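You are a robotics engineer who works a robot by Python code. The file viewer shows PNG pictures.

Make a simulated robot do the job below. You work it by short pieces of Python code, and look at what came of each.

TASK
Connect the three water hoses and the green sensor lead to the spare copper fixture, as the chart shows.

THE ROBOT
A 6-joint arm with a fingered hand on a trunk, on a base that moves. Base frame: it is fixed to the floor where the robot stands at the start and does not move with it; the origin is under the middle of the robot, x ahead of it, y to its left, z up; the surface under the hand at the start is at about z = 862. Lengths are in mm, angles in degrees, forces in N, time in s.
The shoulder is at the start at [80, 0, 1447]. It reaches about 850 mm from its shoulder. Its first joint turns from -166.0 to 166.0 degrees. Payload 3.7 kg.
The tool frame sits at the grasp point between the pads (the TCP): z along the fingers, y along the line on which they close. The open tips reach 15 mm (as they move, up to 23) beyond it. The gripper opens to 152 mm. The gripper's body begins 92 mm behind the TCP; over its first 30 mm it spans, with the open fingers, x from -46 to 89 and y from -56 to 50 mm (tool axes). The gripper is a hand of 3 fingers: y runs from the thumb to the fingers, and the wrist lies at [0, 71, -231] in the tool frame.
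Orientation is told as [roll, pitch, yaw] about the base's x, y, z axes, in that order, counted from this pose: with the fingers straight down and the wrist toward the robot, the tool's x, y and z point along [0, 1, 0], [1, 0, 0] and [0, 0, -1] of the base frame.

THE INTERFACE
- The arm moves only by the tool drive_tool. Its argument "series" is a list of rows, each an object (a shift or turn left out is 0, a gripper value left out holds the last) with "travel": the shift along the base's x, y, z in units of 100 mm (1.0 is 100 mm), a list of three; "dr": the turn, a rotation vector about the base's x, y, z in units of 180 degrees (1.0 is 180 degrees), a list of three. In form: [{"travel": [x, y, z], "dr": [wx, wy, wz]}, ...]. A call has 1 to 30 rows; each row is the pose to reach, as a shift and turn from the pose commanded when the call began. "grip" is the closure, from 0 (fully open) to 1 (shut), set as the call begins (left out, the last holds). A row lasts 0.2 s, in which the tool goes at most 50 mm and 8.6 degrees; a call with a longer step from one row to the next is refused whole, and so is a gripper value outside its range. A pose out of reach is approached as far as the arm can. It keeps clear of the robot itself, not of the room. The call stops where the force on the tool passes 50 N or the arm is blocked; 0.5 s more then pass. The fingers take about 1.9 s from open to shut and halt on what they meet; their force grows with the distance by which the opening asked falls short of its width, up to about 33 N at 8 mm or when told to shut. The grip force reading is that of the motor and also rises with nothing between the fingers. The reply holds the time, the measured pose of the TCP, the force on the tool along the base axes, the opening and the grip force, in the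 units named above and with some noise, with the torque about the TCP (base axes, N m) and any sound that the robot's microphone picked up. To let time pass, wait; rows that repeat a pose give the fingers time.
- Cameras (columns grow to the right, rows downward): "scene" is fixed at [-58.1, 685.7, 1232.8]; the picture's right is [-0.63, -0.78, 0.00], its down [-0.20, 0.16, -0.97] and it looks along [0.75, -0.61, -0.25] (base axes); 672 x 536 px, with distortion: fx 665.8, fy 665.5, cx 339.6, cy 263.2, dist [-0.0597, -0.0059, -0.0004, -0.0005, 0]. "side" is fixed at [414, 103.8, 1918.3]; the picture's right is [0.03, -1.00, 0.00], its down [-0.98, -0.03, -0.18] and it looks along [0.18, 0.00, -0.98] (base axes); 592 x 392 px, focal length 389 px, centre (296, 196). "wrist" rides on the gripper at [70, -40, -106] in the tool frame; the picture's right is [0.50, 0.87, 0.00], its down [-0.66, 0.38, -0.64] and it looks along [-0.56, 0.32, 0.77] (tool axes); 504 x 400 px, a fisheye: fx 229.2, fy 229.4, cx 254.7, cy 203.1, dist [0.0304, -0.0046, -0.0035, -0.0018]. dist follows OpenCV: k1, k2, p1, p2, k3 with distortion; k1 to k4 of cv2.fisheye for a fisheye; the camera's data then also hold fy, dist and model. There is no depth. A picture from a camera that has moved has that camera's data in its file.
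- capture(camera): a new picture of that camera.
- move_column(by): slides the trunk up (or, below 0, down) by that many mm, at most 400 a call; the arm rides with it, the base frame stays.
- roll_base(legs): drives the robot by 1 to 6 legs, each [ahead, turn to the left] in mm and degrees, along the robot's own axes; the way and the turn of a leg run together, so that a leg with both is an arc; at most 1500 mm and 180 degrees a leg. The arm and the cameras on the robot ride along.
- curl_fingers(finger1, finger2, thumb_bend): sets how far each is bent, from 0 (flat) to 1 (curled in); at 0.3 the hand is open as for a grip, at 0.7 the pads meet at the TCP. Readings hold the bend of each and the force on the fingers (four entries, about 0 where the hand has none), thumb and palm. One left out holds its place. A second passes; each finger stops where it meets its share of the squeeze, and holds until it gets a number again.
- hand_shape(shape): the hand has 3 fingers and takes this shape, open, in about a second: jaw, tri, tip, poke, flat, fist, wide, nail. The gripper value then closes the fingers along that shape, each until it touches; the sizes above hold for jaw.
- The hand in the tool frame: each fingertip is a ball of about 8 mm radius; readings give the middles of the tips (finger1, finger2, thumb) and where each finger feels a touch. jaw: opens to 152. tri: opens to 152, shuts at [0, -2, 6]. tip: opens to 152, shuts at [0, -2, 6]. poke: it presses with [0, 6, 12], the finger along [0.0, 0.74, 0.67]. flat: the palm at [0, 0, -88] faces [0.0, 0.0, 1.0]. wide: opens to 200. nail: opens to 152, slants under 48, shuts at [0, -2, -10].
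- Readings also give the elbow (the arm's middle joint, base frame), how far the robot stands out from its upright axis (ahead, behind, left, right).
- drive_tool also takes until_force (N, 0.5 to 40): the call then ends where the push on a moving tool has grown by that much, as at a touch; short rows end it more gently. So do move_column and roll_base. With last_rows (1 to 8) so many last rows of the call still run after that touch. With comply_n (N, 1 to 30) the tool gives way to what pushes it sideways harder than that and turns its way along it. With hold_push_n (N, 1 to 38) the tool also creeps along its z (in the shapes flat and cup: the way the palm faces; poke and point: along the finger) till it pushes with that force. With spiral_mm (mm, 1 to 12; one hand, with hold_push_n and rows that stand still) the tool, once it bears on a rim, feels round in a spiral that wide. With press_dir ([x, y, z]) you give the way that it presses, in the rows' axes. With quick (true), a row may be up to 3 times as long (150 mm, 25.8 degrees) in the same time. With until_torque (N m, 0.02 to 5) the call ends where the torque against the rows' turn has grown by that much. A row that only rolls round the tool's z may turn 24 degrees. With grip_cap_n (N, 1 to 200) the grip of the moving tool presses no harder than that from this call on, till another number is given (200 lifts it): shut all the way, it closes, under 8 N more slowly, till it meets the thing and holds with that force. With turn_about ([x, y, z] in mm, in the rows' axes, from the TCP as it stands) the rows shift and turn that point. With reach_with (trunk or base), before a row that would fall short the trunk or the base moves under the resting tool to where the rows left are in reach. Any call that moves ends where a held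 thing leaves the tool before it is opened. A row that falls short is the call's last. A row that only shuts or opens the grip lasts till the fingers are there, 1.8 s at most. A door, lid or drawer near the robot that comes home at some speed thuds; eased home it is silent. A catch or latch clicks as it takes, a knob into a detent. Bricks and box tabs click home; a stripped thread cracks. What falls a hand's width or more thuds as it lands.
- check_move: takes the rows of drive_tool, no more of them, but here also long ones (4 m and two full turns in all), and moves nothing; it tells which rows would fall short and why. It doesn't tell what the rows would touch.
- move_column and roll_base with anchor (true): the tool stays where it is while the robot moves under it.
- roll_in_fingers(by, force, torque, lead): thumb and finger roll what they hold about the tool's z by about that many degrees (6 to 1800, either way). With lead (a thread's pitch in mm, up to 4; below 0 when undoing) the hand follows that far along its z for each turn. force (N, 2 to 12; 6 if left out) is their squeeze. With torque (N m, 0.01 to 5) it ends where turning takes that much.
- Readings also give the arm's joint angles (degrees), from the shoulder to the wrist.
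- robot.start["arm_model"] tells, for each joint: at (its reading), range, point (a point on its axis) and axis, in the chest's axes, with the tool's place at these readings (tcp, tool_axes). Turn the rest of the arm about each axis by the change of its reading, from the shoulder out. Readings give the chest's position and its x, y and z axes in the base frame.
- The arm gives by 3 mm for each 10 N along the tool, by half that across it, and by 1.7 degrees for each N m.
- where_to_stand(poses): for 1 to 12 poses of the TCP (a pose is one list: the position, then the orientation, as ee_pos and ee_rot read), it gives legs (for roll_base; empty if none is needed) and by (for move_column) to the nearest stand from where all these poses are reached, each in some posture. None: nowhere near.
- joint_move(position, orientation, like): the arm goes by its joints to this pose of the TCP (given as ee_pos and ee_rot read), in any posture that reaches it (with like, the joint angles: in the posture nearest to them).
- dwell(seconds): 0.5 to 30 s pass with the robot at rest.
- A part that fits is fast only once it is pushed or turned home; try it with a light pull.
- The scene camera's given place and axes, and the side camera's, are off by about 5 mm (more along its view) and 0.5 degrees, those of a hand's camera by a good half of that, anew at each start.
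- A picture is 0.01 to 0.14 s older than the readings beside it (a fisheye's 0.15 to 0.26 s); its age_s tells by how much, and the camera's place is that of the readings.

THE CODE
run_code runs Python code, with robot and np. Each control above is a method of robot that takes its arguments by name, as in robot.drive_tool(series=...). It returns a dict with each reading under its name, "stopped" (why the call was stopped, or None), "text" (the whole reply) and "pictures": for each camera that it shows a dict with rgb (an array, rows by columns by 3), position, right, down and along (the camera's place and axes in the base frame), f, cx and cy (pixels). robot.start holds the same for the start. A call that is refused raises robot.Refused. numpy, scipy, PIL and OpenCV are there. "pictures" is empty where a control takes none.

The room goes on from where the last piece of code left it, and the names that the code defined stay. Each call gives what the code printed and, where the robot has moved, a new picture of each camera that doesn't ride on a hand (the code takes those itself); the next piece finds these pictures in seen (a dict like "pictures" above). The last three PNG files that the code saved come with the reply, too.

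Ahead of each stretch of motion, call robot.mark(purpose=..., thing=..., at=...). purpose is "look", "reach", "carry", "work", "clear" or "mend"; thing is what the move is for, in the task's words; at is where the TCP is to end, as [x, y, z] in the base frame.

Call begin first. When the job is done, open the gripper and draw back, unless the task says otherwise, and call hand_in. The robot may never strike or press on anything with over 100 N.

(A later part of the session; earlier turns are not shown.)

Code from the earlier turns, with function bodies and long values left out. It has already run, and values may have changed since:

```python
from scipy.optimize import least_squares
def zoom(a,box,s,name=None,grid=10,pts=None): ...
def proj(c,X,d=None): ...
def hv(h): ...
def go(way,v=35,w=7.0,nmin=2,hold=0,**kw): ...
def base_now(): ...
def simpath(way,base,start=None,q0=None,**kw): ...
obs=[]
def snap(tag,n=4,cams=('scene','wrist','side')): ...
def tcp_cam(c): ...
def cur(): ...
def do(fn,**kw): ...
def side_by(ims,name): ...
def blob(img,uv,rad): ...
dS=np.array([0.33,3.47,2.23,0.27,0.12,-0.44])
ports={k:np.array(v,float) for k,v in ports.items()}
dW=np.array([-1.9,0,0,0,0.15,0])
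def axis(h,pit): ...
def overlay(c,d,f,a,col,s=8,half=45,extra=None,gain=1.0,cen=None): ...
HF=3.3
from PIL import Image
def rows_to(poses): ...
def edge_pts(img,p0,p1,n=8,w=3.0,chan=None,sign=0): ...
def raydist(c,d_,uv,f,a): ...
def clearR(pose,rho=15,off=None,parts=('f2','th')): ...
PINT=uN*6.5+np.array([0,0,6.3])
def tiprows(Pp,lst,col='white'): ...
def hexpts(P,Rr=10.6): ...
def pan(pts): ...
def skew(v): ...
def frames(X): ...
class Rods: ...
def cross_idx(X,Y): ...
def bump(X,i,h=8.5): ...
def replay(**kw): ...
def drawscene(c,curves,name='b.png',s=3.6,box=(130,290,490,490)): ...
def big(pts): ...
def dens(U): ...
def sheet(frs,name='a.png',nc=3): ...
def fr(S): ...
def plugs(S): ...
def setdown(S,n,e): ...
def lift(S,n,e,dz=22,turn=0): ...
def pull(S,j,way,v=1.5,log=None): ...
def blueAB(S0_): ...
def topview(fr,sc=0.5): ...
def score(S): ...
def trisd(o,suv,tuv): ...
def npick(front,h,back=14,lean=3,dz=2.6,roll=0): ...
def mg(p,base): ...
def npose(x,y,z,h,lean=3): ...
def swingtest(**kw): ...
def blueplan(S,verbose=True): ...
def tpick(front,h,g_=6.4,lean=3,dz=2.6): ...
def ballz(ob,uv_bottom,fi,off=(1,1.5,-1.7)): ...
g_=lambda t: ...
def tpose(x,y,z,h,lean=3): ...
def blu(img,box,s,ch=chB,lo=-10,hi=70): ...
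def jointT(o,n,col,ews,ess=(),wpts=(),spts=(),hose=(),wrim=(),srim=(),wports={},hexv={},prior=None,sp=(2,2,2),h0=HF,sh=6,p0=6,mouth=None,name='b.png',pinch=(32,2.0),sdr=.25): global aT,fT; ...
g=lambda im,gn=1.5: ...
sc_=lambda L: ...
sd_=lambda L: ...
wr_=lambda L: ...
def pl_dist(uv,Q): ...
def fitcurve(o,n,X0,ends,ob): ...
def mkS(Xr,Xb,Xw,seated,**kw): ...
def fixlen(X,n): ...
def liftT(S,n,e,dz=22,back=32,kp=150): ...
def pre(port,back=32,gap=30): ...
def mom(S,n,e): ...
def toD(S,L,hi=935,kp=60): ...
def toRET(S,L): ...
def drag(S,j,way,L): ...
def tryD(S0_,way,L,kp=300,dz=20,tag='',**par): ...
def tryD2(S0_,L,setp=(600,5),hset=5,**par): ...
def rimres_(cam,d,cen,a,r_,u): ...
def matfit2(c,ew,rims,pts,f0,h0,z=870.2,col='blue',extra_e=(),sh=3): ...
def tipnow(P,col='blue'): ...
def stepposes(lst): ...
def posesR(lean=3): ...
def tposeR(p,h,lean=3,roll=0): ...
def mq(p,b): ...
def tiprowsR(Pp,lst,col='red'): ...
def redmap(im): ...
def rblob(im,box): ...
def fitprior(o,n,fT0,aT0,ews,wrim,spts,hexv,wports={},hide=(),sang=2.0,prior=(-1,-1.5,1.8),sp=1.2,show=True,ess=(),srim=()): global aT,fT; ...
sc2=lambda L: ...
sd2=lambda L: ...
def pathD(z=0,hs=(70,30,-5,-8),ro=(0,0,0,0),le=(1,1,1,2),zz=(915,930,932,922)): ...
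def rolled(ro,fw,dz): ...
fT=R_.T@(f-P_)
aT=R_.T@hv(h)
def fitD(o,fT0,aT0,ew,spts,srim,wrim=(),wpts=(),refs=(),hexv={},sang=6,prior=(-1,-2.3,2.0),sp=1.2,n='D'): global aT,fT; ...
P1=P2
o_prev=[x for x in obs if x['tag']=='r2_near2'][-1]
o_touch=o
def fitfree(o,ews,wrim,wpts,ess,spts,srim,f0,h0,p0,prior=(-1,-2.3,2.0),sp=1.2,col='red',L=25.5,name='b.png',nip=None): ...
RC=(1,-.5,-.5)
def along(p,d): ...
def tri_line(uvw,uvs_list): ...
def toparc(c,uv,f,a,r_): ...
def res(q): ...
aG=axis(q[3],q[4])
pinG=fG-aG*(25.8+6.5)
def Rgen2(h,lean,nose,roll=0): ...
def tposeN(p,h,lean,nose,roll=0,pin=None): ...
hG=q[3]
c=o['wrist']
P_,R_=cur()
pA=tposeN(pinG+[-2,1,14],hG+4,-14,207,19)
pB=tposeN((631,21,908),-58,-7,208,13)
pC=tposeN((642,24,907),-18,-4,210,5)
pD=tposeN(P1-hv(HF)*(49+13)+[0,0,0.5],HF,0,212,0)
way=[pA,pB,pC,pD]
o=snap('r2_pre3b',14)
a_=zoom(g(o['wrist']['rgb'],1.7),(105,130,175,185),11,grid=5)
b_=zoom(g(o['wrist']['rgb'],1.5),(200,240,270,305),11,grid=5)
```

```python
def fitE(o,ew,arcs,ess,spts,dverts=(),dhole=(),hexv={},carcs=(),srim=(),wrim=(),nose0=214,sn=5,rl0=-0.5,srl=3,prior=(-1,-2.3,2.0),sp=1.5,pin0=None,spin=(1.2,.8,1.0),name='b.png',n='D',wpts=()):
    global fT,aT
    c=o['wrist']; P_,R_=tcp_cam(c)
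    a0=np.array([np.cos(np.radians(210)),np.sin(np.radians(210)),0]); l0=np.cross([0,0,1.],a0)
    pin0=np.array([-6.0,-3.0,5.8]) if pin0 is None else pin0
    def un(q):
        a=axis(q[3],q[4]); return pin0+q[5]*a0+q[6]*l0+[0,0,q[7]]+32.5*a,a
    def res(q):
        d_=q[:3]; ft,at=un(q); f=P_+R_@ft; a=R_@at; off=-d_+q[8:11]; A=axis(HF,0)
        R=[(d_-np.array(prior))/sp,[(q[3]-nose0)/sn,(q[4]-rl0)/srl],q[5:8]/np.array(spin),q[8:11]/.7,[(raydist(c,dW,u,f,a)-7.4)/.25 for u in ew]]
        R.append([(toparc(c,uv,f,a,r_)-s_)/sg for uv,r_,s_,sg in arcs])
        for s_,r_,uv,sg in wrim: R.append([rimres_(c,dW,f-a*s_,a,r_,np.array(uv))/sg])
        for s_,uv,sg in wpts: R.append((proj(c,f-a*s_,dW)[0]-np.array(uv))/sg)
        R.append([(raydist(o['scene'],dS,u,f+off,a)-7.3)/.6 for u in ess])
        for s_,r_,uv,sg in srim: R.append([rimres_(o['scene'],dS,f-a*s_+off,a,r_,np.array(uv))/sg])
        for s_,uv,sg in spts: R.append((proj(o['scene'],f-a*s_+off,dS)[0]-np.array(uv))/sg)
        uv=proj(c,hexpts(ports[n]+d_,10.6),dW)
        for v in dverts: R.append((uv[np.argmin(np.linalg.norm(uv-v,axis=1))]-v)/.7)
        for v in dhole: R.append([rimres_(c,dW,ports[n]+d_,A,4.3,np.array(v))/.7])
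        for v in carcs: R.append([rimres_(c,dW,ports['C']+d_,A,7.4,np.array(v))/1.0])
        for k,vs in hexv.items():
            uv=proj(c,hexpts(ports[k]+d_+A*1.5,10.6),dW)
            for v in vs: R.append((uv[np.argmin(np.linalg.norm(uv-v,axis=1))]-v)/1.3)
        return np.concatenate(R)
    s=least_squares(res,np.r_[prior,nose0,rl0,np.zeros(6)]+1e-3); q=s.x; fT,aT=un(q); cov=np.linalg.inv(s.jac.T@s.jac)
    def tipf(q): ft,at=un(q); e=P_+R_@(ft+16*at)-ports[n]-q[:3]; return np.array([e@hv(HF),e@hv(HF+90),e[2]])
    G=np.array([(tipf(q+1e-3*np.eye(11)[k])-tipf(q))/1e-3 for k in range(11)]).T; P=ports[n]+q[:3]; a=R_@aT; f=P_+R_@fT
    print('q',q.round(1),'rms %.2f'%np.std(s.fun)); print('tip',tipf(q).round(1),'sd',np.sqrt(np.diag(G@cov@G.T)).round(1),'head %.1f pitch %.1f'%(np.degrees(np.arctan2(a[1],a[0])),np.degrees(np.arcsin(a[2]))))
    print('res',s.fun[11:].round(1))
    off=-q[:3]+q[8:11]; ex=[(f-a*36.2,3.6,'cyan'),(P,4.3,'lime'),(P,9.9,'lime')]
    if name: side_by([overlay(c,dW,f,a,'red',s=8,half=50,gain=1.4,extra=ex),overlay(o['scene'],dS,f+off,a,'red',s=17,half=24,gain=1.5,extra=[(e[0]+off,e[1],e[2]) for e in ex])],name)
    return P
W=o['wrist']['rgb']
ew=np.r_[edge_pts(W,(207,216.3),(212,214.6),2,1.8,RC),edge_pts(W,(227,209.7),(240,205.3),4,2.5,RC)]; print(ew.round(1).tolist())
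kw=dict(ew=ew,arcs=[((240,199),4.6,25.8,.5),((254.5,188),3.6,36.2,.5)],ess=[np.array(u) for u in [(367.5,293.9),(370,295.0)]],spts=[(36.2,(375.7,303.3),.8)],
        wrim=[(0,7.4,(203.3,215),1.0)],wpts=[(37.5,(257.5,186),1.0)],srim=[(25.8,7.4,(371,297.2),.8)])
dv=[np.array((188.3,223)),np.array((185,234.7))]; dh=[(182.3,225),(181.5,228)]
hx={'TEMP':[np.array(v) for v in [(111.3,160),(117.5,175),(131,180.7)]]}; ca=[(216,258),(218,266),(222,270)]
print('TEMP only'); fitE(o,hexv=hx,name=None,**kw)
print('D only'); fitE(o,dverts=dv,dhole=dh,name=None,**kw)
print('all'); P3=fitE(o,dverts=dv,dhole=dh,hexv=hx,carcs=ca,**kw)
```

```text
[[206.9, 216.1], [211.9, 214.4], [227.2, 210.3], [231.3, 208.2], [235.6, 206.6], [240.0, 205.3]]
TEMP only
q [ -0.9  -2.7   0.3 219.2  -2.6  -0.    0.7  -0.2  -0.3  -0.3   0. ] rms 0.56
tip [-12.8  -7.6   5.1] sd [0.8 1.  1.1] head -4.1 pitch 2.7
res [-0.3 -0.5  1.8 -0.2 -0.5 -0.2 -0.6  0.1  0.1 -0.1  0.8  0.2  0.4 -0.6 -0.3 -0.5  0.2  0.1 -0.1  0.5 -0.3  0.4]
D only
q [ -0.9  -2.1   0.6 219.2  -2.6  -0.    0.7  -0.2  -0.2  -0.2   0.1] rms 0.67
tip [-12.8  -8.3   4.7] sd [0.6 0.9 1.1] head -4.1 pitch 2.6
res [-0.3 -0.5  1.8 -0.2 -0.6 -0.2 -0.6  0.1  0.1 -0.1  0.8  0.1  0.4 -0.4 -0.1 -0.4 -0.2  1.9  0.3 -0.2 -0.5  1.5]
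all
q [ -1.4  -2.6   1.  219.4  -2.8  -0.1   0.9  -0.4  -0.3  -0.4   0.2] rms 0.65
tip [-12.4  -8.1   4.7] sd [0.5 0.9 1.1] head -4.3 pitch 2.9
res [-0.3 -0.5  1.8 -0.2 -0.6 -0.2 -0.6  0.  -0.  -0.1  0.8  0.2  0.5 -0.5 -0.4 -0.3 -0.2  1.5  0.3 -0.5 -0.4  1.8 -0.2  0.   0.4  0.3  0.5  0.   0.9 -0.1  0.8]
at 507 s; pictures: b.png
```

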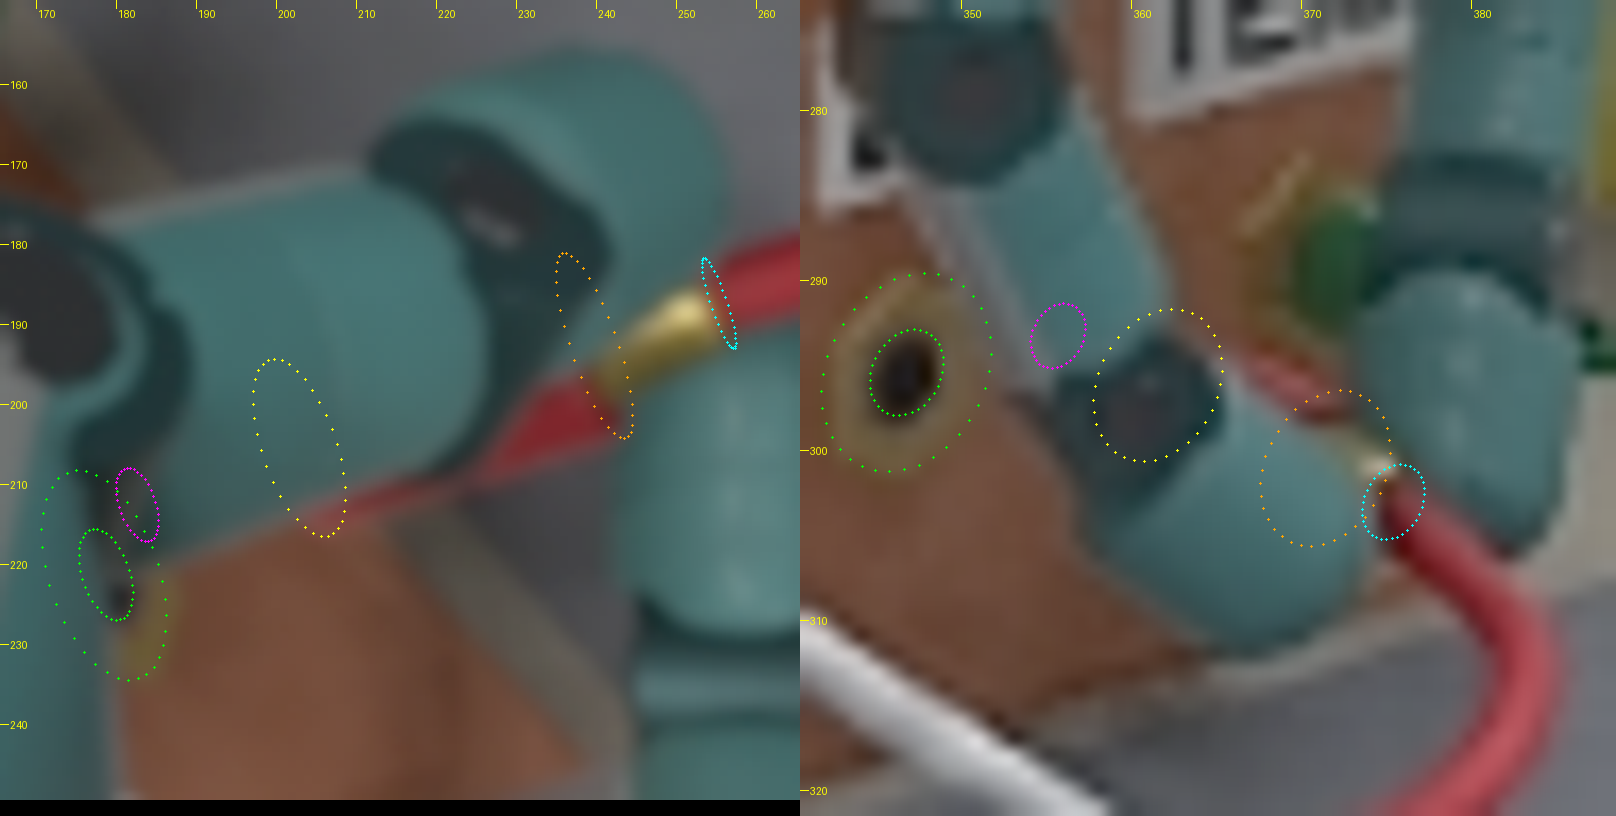

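```python
ps=tiprows(P3,[(-11,-5,3,2,-1.5),(-9,-2.3,1.5,1.3,1.3),(-7,-0.5,0.5,1,3.2),(-6,0,0.3,1,3.8)],'red')
print(clearR(ps[-1],rho=8),mq(ps[-1],base_now()))
robot.mark(purpose='carry',thing='red hose plug to port D',at=ps[-1][0].tolist())
r=do('drive_tool',series=rows_to(ps+[ps[-1]]))
tipnow(P3,'red')
o_pre3=o; fT_p,aT_p=fT.copy(),aT.copy()
o=snap('r2_near3',14)
a_=zoom(g(o['wrist']['rgb'],1.6),(195,175,275,225),11,grid=5)
b_=zoom(g(o['scene']['rgb'],1.8),(340,286,382,312),21,grid=2)
side_by([a_,b_],'a.png')
a_=zoom(g(o['wrist']['rgb'],1.7),(105,110,175,170),11,grid=5)
b_=zoom(g(o['wrist']['rgb'],1.5),(195,225,265,290),11,grid=5)
side_by([a_,b_],'b.png')
```

```text
{'f2': 34.5, 'th': 21.4} e86 w41 r45
stopped: None | time=507.9 ee_pos=[677.6, 23.3, 904.2] ee_rot=[1.6, -1.3, 133.1] contact_force=[0.4, 0.7, 0.5] moment=[0.03, 0.03, -0.05] bend=[0.01, 0.68, 0.69] finger forces=[0.1, 7.4, 0.0, 0.0, 7.7, 0.1] fingertips=[[98.9, 57.8, -12.4], [-10.2, 5.7, 6.7], [-0.6, -11.9, 5.1]] joint angles=[29.3, 10.1, 0.0, 86.1, -31.8, -73.4, -125.6] robot x, y, heading=[216.8, 0.7, 34.7] chest position=[214.4, -0.7, 1473.7]
  >> touch: [-, [-8.2, 1.3, 5.9], [-4.6, -7.0, 5.1]]
  >> joints allow a turn about the tool's z of: [80.0, -30.0]
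  tcp [677.3  22.2 904.8] [  1.4  -1.4 133.4]
head 4.0 pitch 0.9 tip [-5.2 -0.2  0.1] tail [-0.7 -0.6]
at 508 s; pictures: scene, side, a.png, b.png
```

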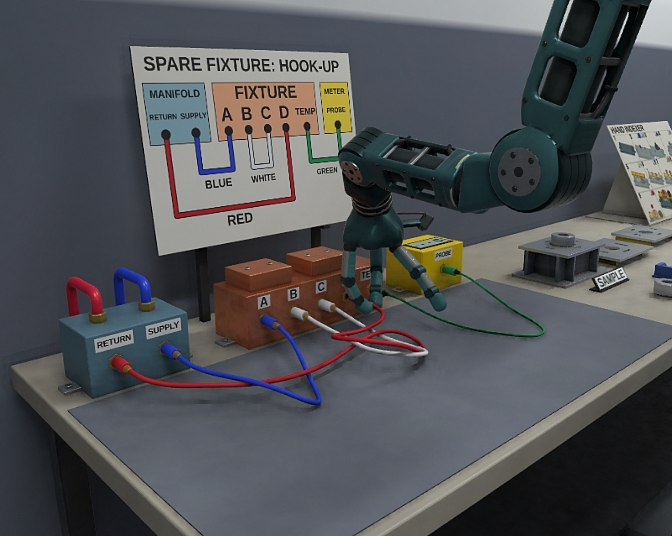

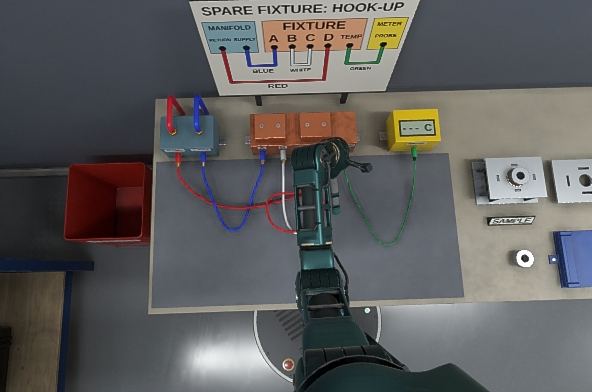

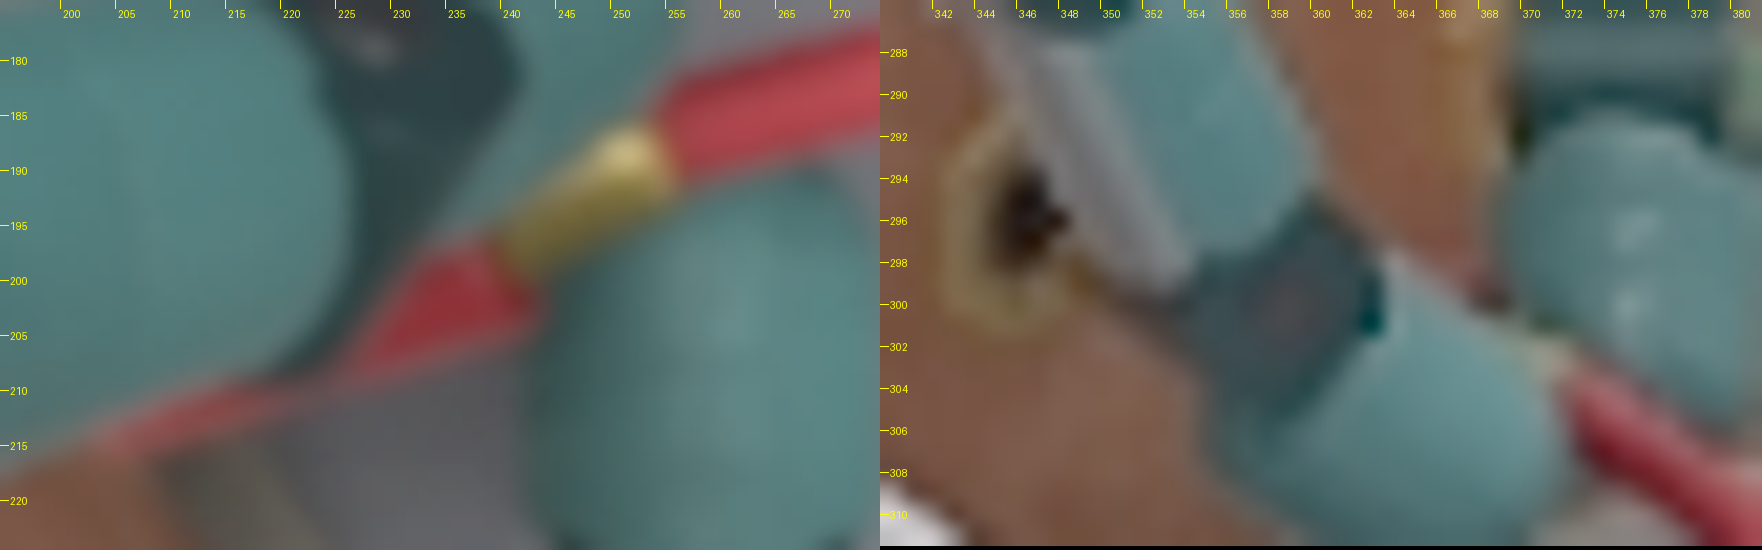

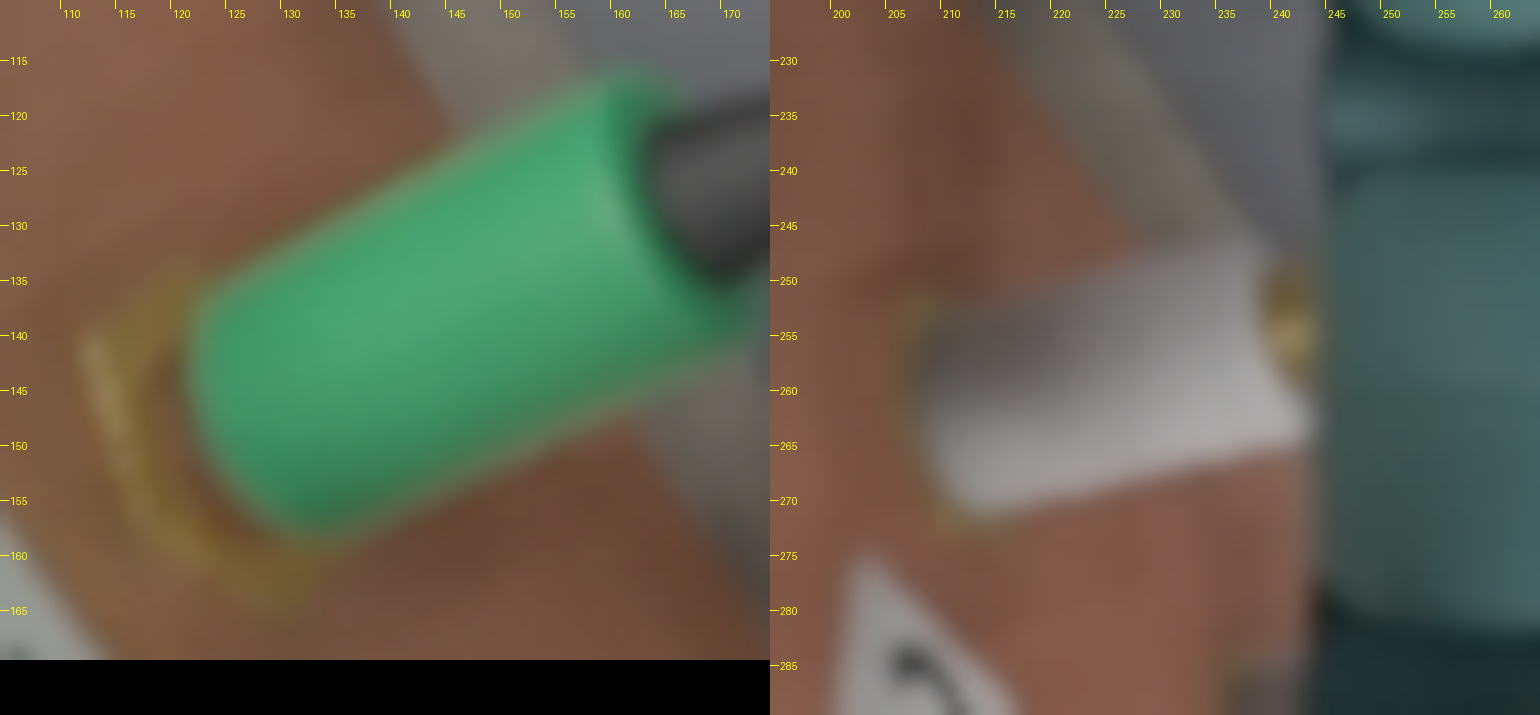

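```python
o_back=[x for x in obs if x['tag']=='r2_back'][-1]
for x in [o_pre3,o]:
    print(x['tag']); A=x['scene']['rgb'].astype(float)
    for y in range(293,304):
        print(y,' '.join('%3d/%3d/%3d'%tuple(A[y,xx]) for xx in range(344,355)))
ims=[zoom(g(x['scene']['rgb'],2.2),(339,287,359,306),27,grid=2) for x in [o_pre3,o_prev,o]]
side_by(ims,'a.png')
W=o['wrist']['rgb']
ew=np.r_[edge_pts(W,(207,216),(212,214.3),2,1.8,RC),edge_pts(W,(227,209.7),(240,205.3),4,2.5,RC)]; print(ew.round(1).tolist())
kw=dict(ew=ew,arcs=[((240,199),4.6,25.8,.5),((254.5,188),3.6,36.2,.5)],ess=[],wrim=[(0,7.4,(202.8,215),1.0)],wpts=[(37.5,(257.5,186),1.0)],
        nose0=219.5,sn=2,rl0=-2.5,srl=2.5,pin0=np.array([-5.5,-3.7,5.5]),spin=(.8,.6,.8))
hx={'TEMP':[np.array(v) for v in [(111.7,139.7),(117.5,158),(130.5,166.5)]]}; ca=[(207.3,259),(208.5,266),(212,271)]
print('no tip'); fitE(o,hexv=hx,carcs=ca,spts=[(36.2,(372.8,305.2),.8)],name=None,**kw)
print('tip'); P4=fitE(o,hexv=hx,carcs=ca,spts=[(36.2,(372.8,305.2),.8),(-15,(349.2,297.8),.5)],**kw)
```

```text
r2_pre3b
293  89/ 69/ 46  67/ 51/ 32  56/ 43/ 29  46/ 35/ 23  52/ 40/ 26  64/ 51/ 33  63/ 53/ 37  60/ 54/ 46  56/ 55/ 53  62/ 67/ 68  58/ 72/ 73
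294  68/ 52/ 31  48/ 37/ 24  29/ 22/ 16  19/ 13/ 10  27/ 18/ 11  62/ 50/ 36  66/ 54/ 38  66/ 56/ 45  59/ 54/ 50  57/ 59/ 58  64/ 72/ 73
295  66/ 53/ 35  38/ 30/ 22  13/ 10/  8  12/ 10/ 10  13/  7/  2  62/ 51/ 38  68/ 53/ 36  64/ 50/ 37  64/ 55/ 49  56/ 53/ 52  62/ 66/ 67
296  60/ 48/ 32  26/ 20/ 14  11/  9/  9  12/ 10/ 11  12/  7/  2  60/ 48/ 35  70/ 54/ 36  66/ 48/ 34  62/ 48/ 40  59/ 52/ 50  58/ 58/ 58
297  62/ 50/ 34  31/ 24/ 17  11/  8/  6  11/  8/  6  35/ 28/ 20  63/ 50/ 35  71/ 54/ 35  68/ 48/ 33  61/ 43/ 34  43/ 32/ 28  33/ 29/ 28
298  62/ 48/ 30  40/ 30/ 19  25/ 17/ 11  32/ 24/ 16  63/ 52/ 39  71/ 56/ 37  70/ 50/ 31  68/ 45/ 30  67/ 44/ 34  60/ 43/ 37  39/ 30/ 27
299  68/ 53/ 31  63/ 50/ 32  57/ 45/ 30  64/ 51/ 36  69/ 54/ 36  70/ 51/ 32  69/ 45/ 28  70/ 43/ 29  69/ 42/ 31  69/ 46/ 37  55/ 40/ 34
300  72/ 54/ 31  69/ 54/ 31  67/ 52/ 30  70/ 54/ 33  69/ 50/ 30  70/ 46/ 28  72/ 44/ 30  73/ 43/ 30  72/ 43/ 30  71/ 44/ 33  69/ 47/ 39
301  64/ 42/ 22  69/ 49/ 28  71/ 53/ 31  72/ 51/ 31  67/ 42/ 25  71/ 42/ 28  74/ 44/ 31  75/ 44/ 32  75/ 44/ 32  72/ 42/ 30  70/ 43/ 33
302  66/ 38/ 23  63/ 37/ 20  63/ 39/ 22  65/ 39/ 24  70/ 42/ 28  74/ 44/ 31  76/ 45/ 32  76/ 44/ 32  73/ 42/ 30  72/ 41/ 29  70/ 41/ 30
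303  69/ 38/ 25  65/ 36/ 23  66/ 37/ 23  68/ 38/ 25  73/ 43/ 30  76/ 45/ 33  75/ 44/ 32  76/ 44/ 32  74/ 43/ 30  70/ 40/ 27  70/ 40/ 28
r2_near3
293  84/ 64/ 42  62/ 46/ 29  46/ 35/ 25  55/ 49/ 46  64/ 62/ 62  55/ 55/ 56  60/ 64/ 66  67/ 77/ 79  51/ 71/ 73  40/ 68/ 71  37/ 70/ 73
294  65/ 47/ 27  45/ 32/ 19  22/ 15/  9  20/ 16/ 15  60/ 58/ 58  57/ 56/ 57  55/ 57/ 58  65/ 70/ 73  60/ 74/ 77  43/ 67/ 70  38/ 69/ 72
295  62/ 47/ 29  33/ 23/ 14   8/  4/  2   7/  5/  5  48/ 46/ 46  58/ 55/ 56  54/ 53/ 54  60/ 62/ 64  66/ 75/ 78  51/ 70/ 73  40/ 67/ 70
296  58/ 45/ 28  24/ 16/  8   9/  5/  4  10/  7/  6  11/  6/  4  57/ 51/ 49  56/ 53/ 52  54/ 55/ 56  64/ 69/ 71  63/ 76/ 78  42/ 64/ 67
297  55/ 42/ 25  26/ 17/ 10  10/  5/  3  10/  4/  1  42/ 33/ 26  56/ 46/ 39  61/ 55/ 51  53/ 51/ 51  60/ 61/ 63  68/ 76/ 78  54/ 70/ 72
298  57/ 42/ 24  33/ 21/ 11  21/ 12/  6  29/ 19/ 11  45/ 31/ 19  42/ 28/ 16  50/ 41/ 34  56/ 52/ 50  57/ 56/ 57  66/ 69/ 71  57/ 68/ 70
299  64/ 47/ 26  54/ 40/ 24  46/ 33/ 20  59/ 45/ 31  57/ 40/ 24  42/ 25/ 11  36/ 24/ 15  40/ 33/ 30  40/ 37/ 36  47/ 48/ 49  29/ 36/ 37
300  70/ 51/ 29  64/ 48/ 26  55/ 40/ 20  64/ 48/ 30  64/ 46/ 28  56/ 35/ 21  46/ 30/ 20  32/ 22/ 17  25/ 20/ 18  22/ 21/ 21  15/ 20/ 21
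301  63/ 40/ 21  67/ 47/ 26  64/ 46/ 26  62/ 42/ 24  60/ 38/ 23  63/ 39/ 27  63/ 41/ 32  50/ 34/ 28  35/ 26/ 22  26/ 22/ 20  22/ 26/ 26
302  61/ 35/ 20  60/ 36/ 20  60/ 36/ 21  58/ 34/ 20  62/ 37/ 24  67/ 40/ 29  72/ 46/ 36  69/ 46/ 38  54/ 37/ 31  38/ 28/ 24  26/ 25/ 24
303  62/ 34/ 22  63/ 35/ 22  63/ 36/ 23  62/ 34/ 23  68/ 40/ 29  69/ 41/ 29  70/ 42/ 31  71/ 44/ 33  68/ 44/ 34  57/ 39/ 32  42/ 33/ 30
[[207.0, 216.1], [212.1, 214.5], [227.1, 210.1], [231.3, 208.1], [235.6, 206.6], [240.0, 205.3]]
no tip
q [ -0.4  -3.3   2.2 219.4  -3.   -0.    0.1  -0.2  -0.2  -0.2  -0.1] rms 0.48
tip [-6.1  0.5 -0.9] sd [0.7 1.1 1.6] head 4.1 pitch 1.1
res [-0.4 -0.2  1.3 -0.2 -0.4  0.1 -0.6  0.1  0.2 -0.2  0.7 -0.8 -0.3  0.1  0.6  1.   0.2  0.8 -0.6  0.5 -0.5  0.2]
tip
q [ -0.5  -3.3   2.3 218.9  -2.4  -0.    0.1  -0.1  -0.3  -0.2  -0.2] rms 0.48
tip [-6.   1.  -1.6] sd [0.6 0.7 0.8] head 4.5 pitch 0.4
res [-0.4 -0.2  1.3 -0.2 -0.4  0.  -0.6  0.2  0.4 -0.2  0.7 -0.9 -0.2  0.  -0.2  0.1  0.6  1.   0.2  0.8 -0.6  0.5 -0.6  0.2]
at 508 s; pictures: a.png, b.png
```

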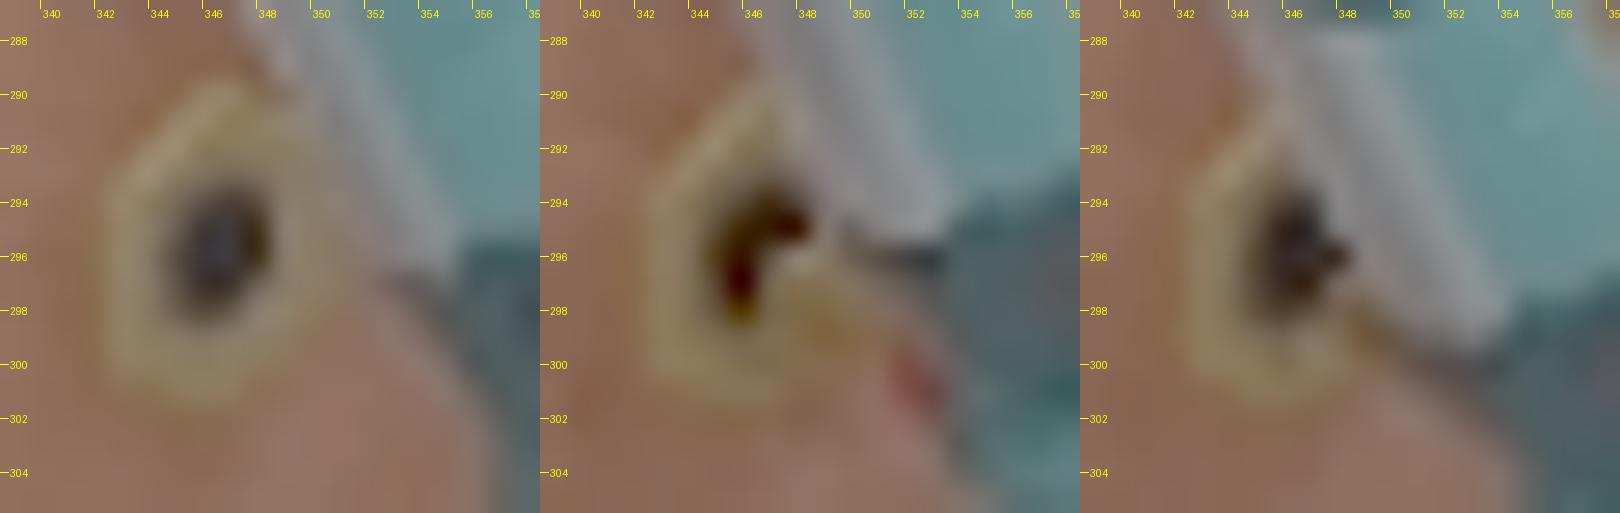

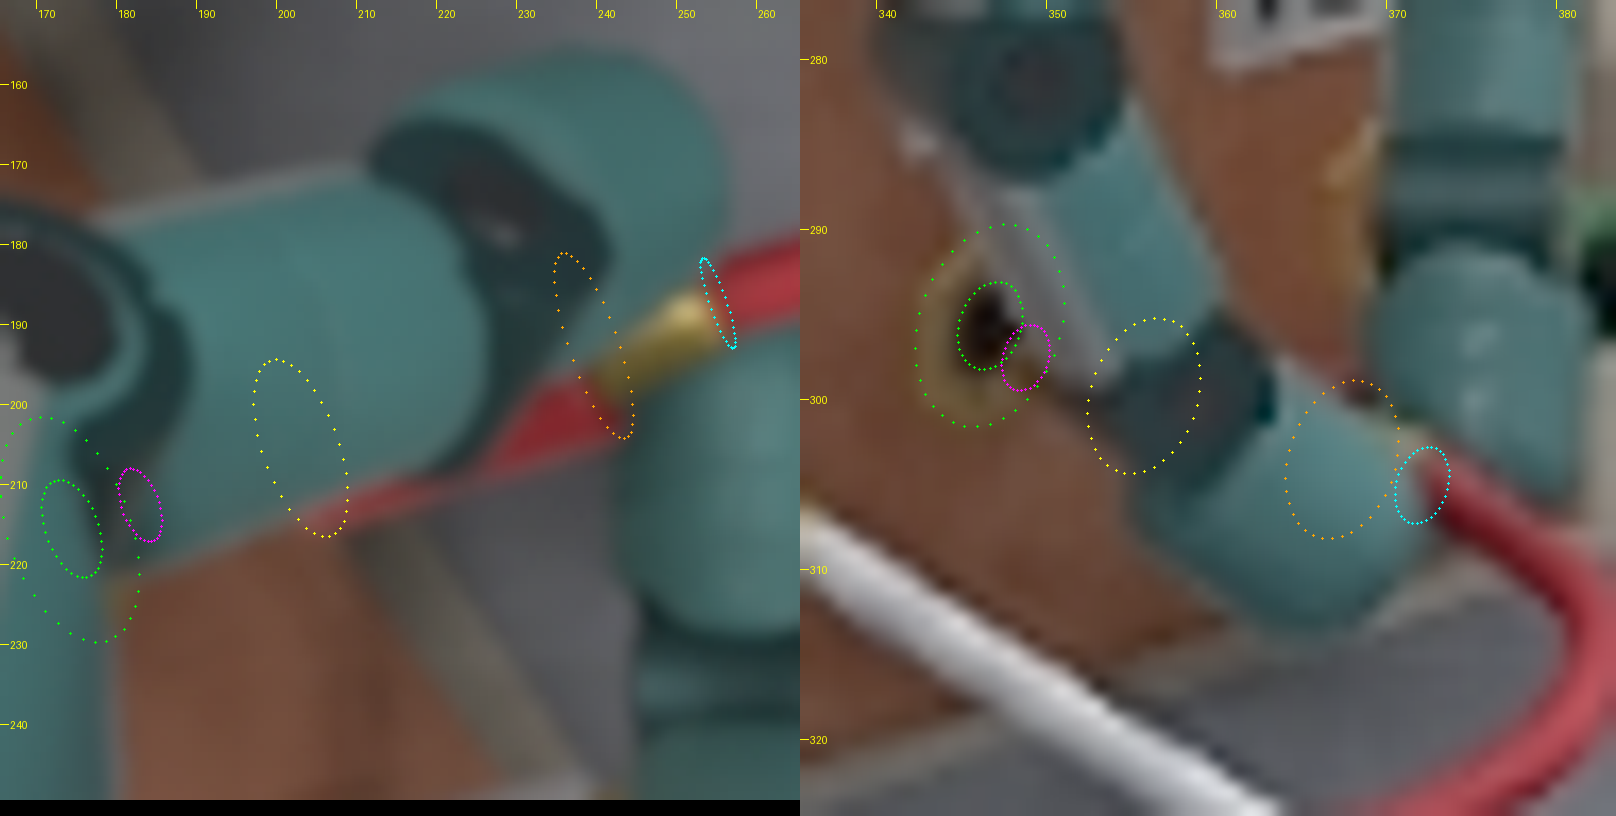

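```python
fT4,aT4=fT.copy(),aT.copy()
a_=zoom(g(o_touch['wrist']['rgb'],1.7),(115,105,185,165),11,grid=5)
b_=zoom(g(o_touch['wrist']['rgb'],1.5),(205,220,275,285),11,grid=5)
side_by([a_,b_],'a.png')
a_=zoom(g(o_touch['wrist']['rgb'],1.6),(228,168,272,208),18,grid=2)
b_=zoom(g(o['wrist']['rgb'],1.6),(228,168,272,208),18,grid=2)
side_by([a_,b_],'b.png')
Pm=ports['D']; u0=proj(o['scene'],Pm,dS)[0]
print(u0,[ (proj(o['scene'],Pm+v,dS)[0]-u0).round(3) for v in (hv(HF),hv(HF+90),np.array([0,0,1.]))], blob(o_pre3['scene']['rgb'],(346.7,295.8),3.3))
```

```text
[346.5  295.55] [array([-0.42, -0.14]), array([-0.45,  0.13]), array([-0.  , -0.59])] [346.69 295.87]
at 508 s; pictures: a.png, b.png
```

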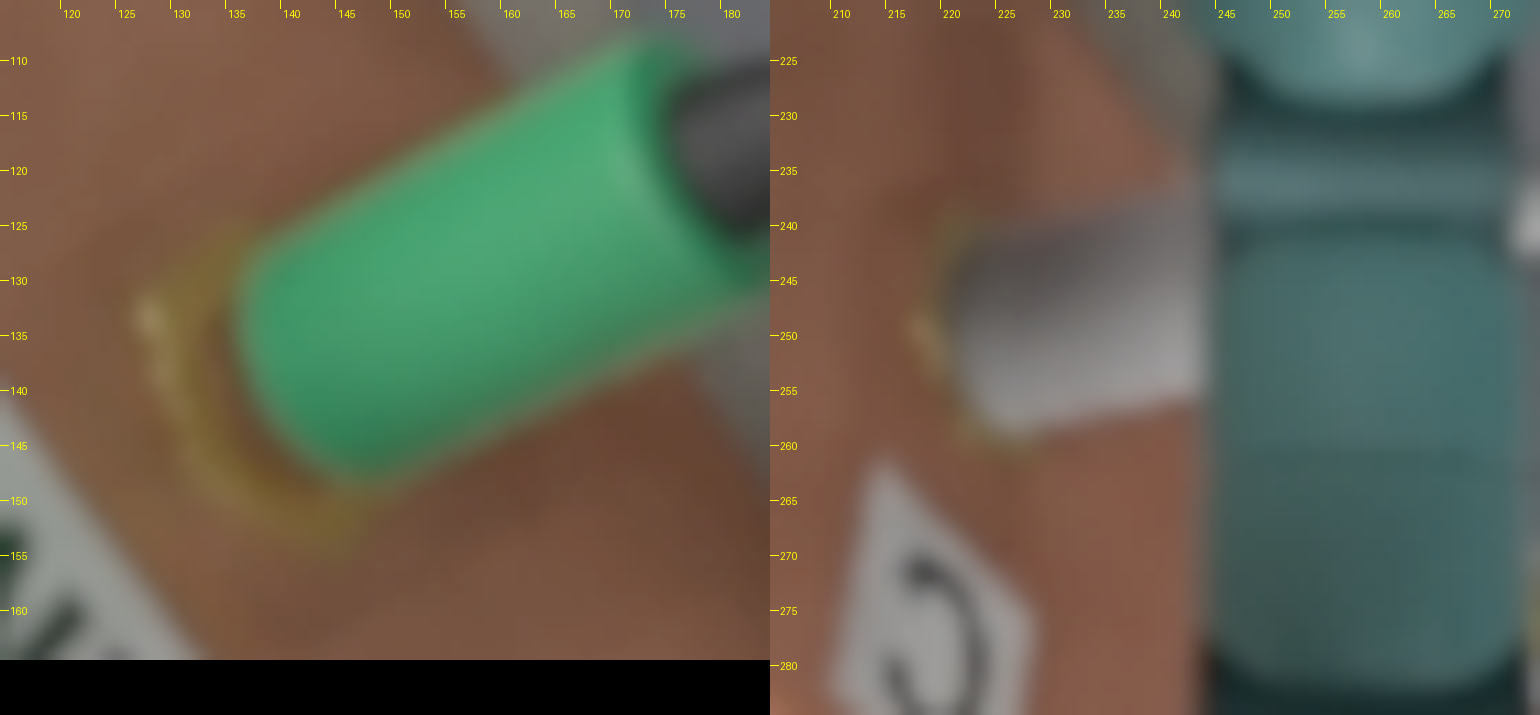

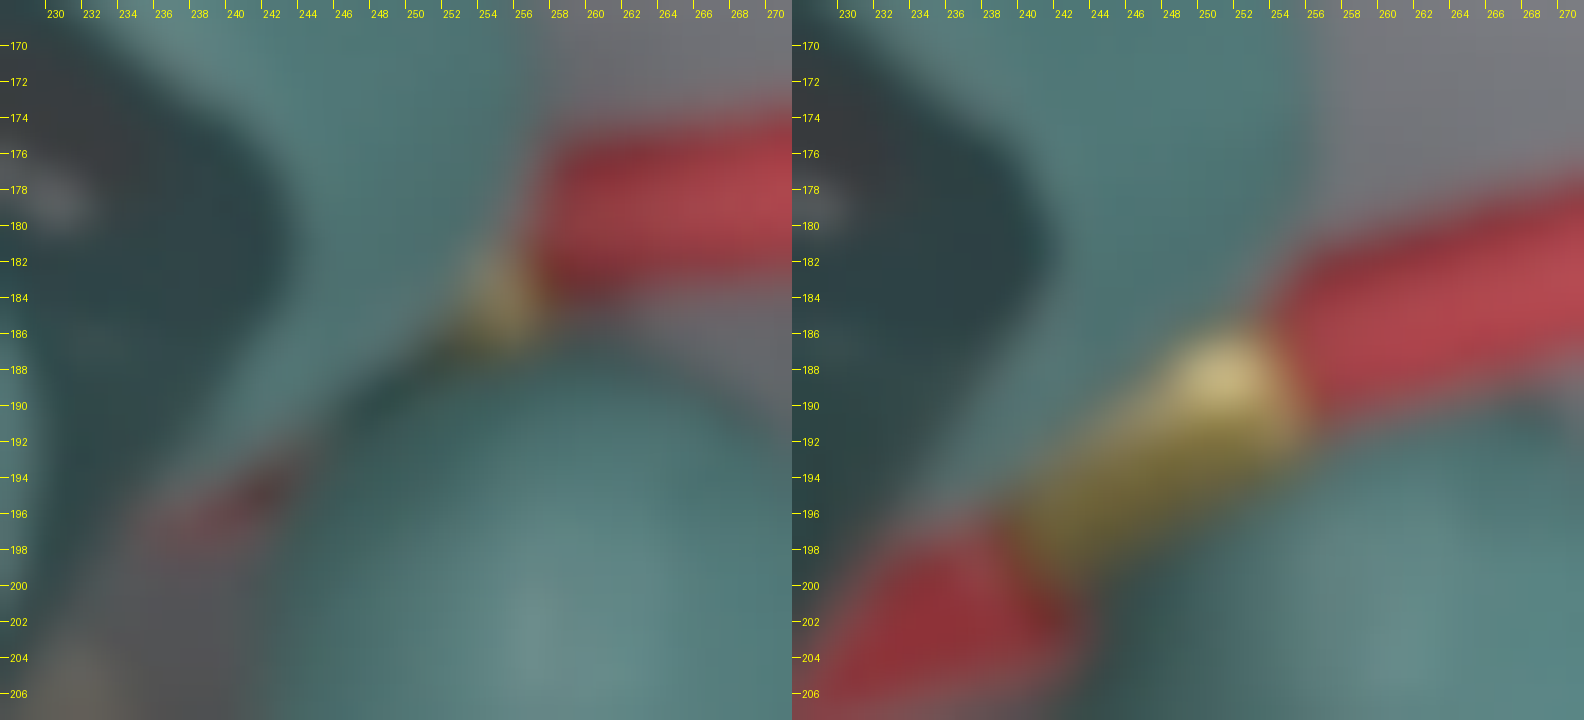

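```python
kwt=dict(ew=[np.array((236,199.0)),np.array((241,197.5))],arcs=[((257,183),3.6,36.2,.5)],ess=[],wpts=[(37.5,(259.5,180),1.0)],
        nose0=220,sn=4,rl0=1,srl=4,pin0=np.array([-5.5,-3.7,11.5]),spin=(2,1.5,1.5))
hxt={'TEMP':[np.array(v) for v in [(126.7,131.5),(132,148.3),(144.7,155.5)]]}; cat=[(220.7,247),(222,254),(225.5,259)]
Pt=fitE(o_touch,hexv=hxt,carcs=cat,spts=[(-15,(348.7,297.3),.5),(38,(368.9,305.3),1.2)],name='a.png',**kwt)
print('now, with the scene tip read as (349.4,297.3)')
P4=fitE(o,hexv=hx,carcs=ca,spts=[(36.2,(372.8,305.2),.8),(-15,(349.6,297.4),.5)],**kw)
```

```text
q [ -1.9  -2.1   2.4 221.4   3.4  -1.7  -0.3   0.1  -0.4  -0.3  -0.4] rms 0.53
tip [ 0.  -2.2 -2.3] sd [0.7 1.1 1. ] head -0.8 pitch 0.2
res [ 0.8 -0.1 -0.   0.5  1.  -1.  -0.6  0.5 -0.2 -0.2  0.   0.9  0.   0.3 -0.5  0.4 -0.4  0.8]
now, with the scene tip read as (349.4,297.3)
q [ -0.4  -3.2   2.2 219.3  -2.9  -0.1   0.1  -0.2  -0.3  -0.3  -0.2] rms 0.47
tip [-6.1  0.6 -1. ] sd [0.6 0.7 0.8] head 4.1 pitch 0.9
res [-0.3 -0.1  1.3 -0.2 -0.4  0.  -0.6  0.1  0.3 -0.2  0.7 -0.7 -0.3 -0.2 -0.1  0.   0.5  1.   0.2  0.8 -0.6  0.5 -0.6  0.3]
at 508 s; pictures: a.png, b.png
```

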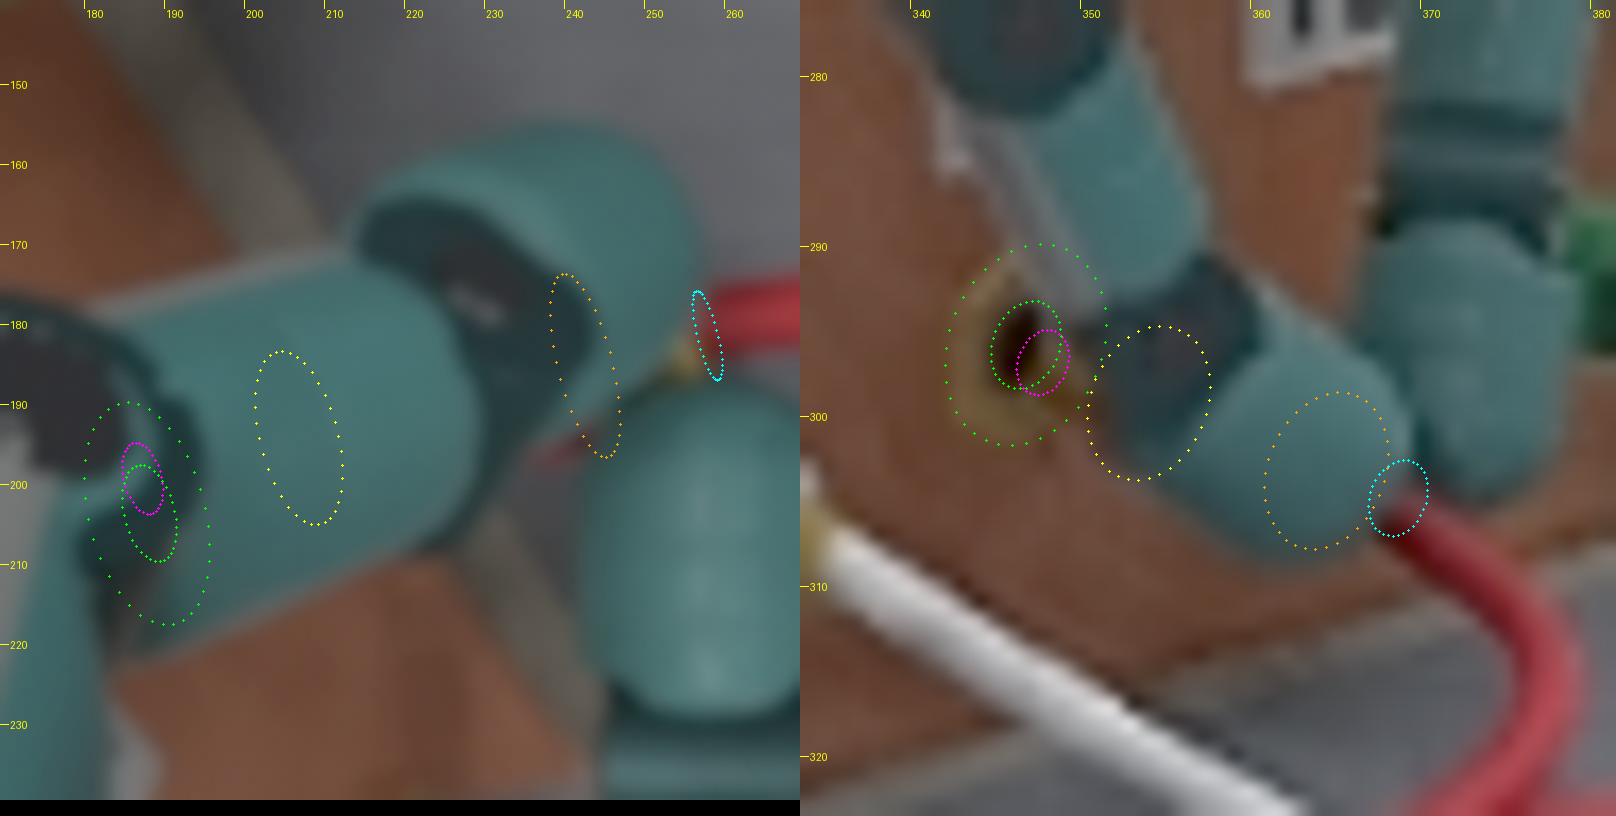

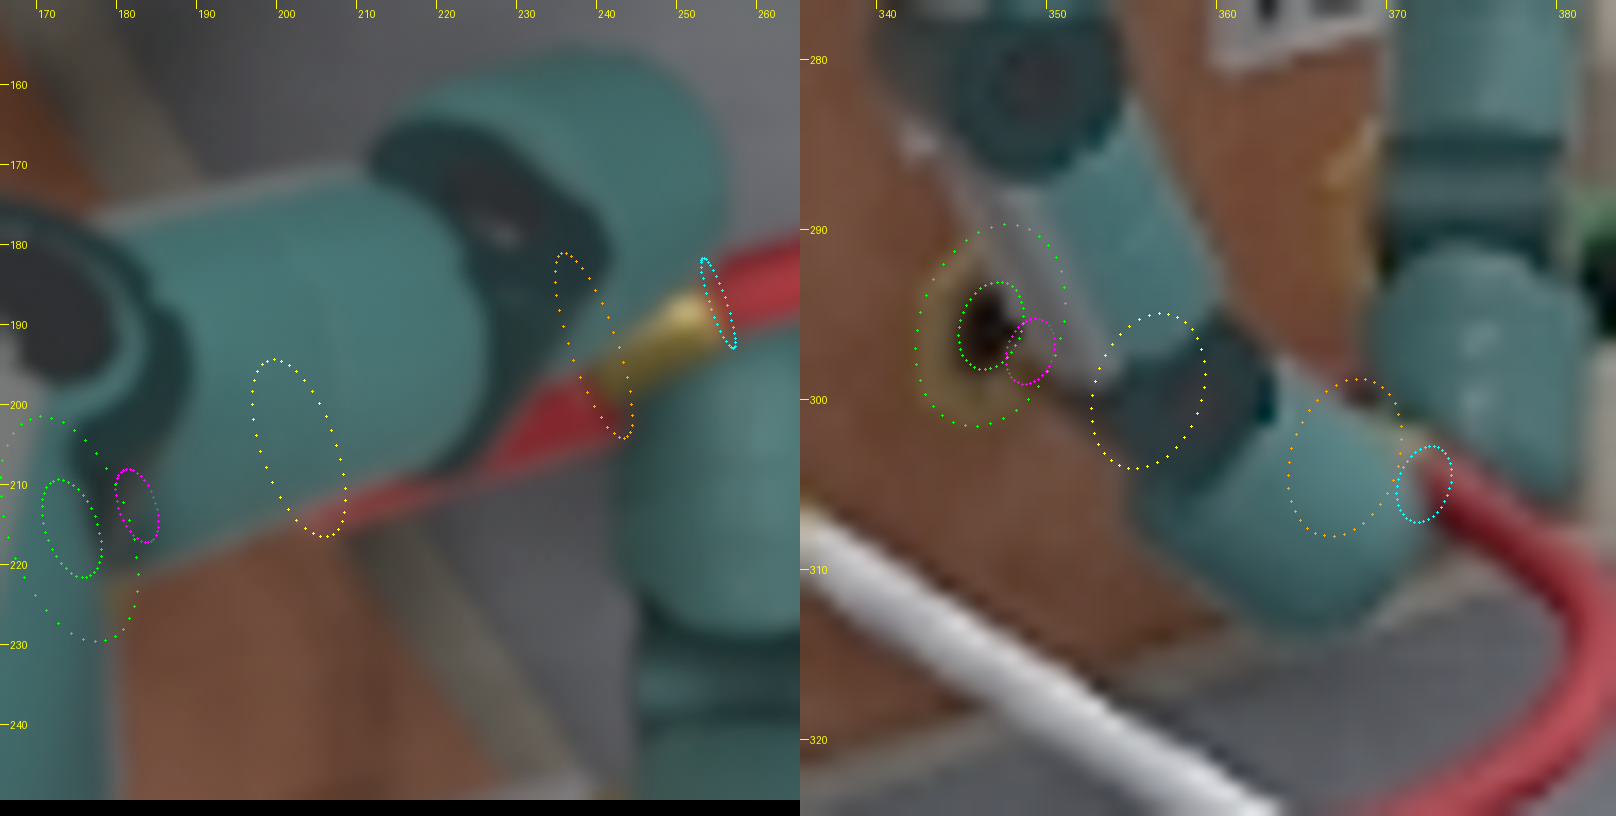

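```python
ps=tiprows(P4,[(-4,0.5,-0.3,0.8,4),(-2,0.4,0,0.8,4),(0,0.4,0,0.8,4),(2,0.4,0,0.6,4),(4,0.4,0,0.5,4),(5.5,0.4,0,0.5,4)],'red')
robot.mark(purpose='work',thing='red hose plug into port D',at=ps[-1][0].tolist())
r=do('drive_tool',series=rows_to(ps),until_force=4)
tipnow(P4,'red')
o_near3=o; o=snap('r2_in3',12)
a_=zoom(g(o['wrist']['rgb'],1.6),(195,175,275,225),11,grid=5)
b_=zoom(g(o['scene']['rgb'],1.8),(338,286,380,312),21,grid=2)
side_by([a_,b_],'a.png')
a_=zoom(g(o['wrist']['rgb'],1.7),(115,105,185,165),11,grid=5)
b_=zoom(g(o['wrist']['rgb'],1.5),(205,220,275,285),11,grid=5)
side_by([a_,b_],'b.png')
```

```text
stopped: None | time=509.4 ee_pos=[686.9, 23.7, 906.0] ee_rot=[1.6, -1.3, 133.0] contact_force=[-0.4, 0.8, 0.2] moment=[0.03, 0.04, -0.07] bend=[0.01, 0.68, 0.69] finger forces=[0.0, 7.5, 0.0, 0.1, 7.7, 0.0] fingertips=[[98.9, 57.8, -12.4], [-10.2, 5.7, 6.7], [-0.6, -11.9, 5.1]] joint angles=[29.4, 11.7, 0.0, 84.2, -31.8, -73.2, -125.6] robot x, y, heading=[216.8, 0.7, 34.7] chest position=[214.6, -0.8, 1473.7]
  >> touch: [-, [-7.3, 0.7, 5.4], [-3.7, -7.5, 5.0]]
  >> joints allow a turn about the tool's z of: [90.0, -30.0]
  tcp [686.1  24.1 906. ] [  1.5  -1.5 133.4]
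head 4.1 pitch 0.8 tip [2.7 2.  0.1] tail [ 1.3 -0.6]
at 509 s; pictures: scene, side, a.png, b.png
```

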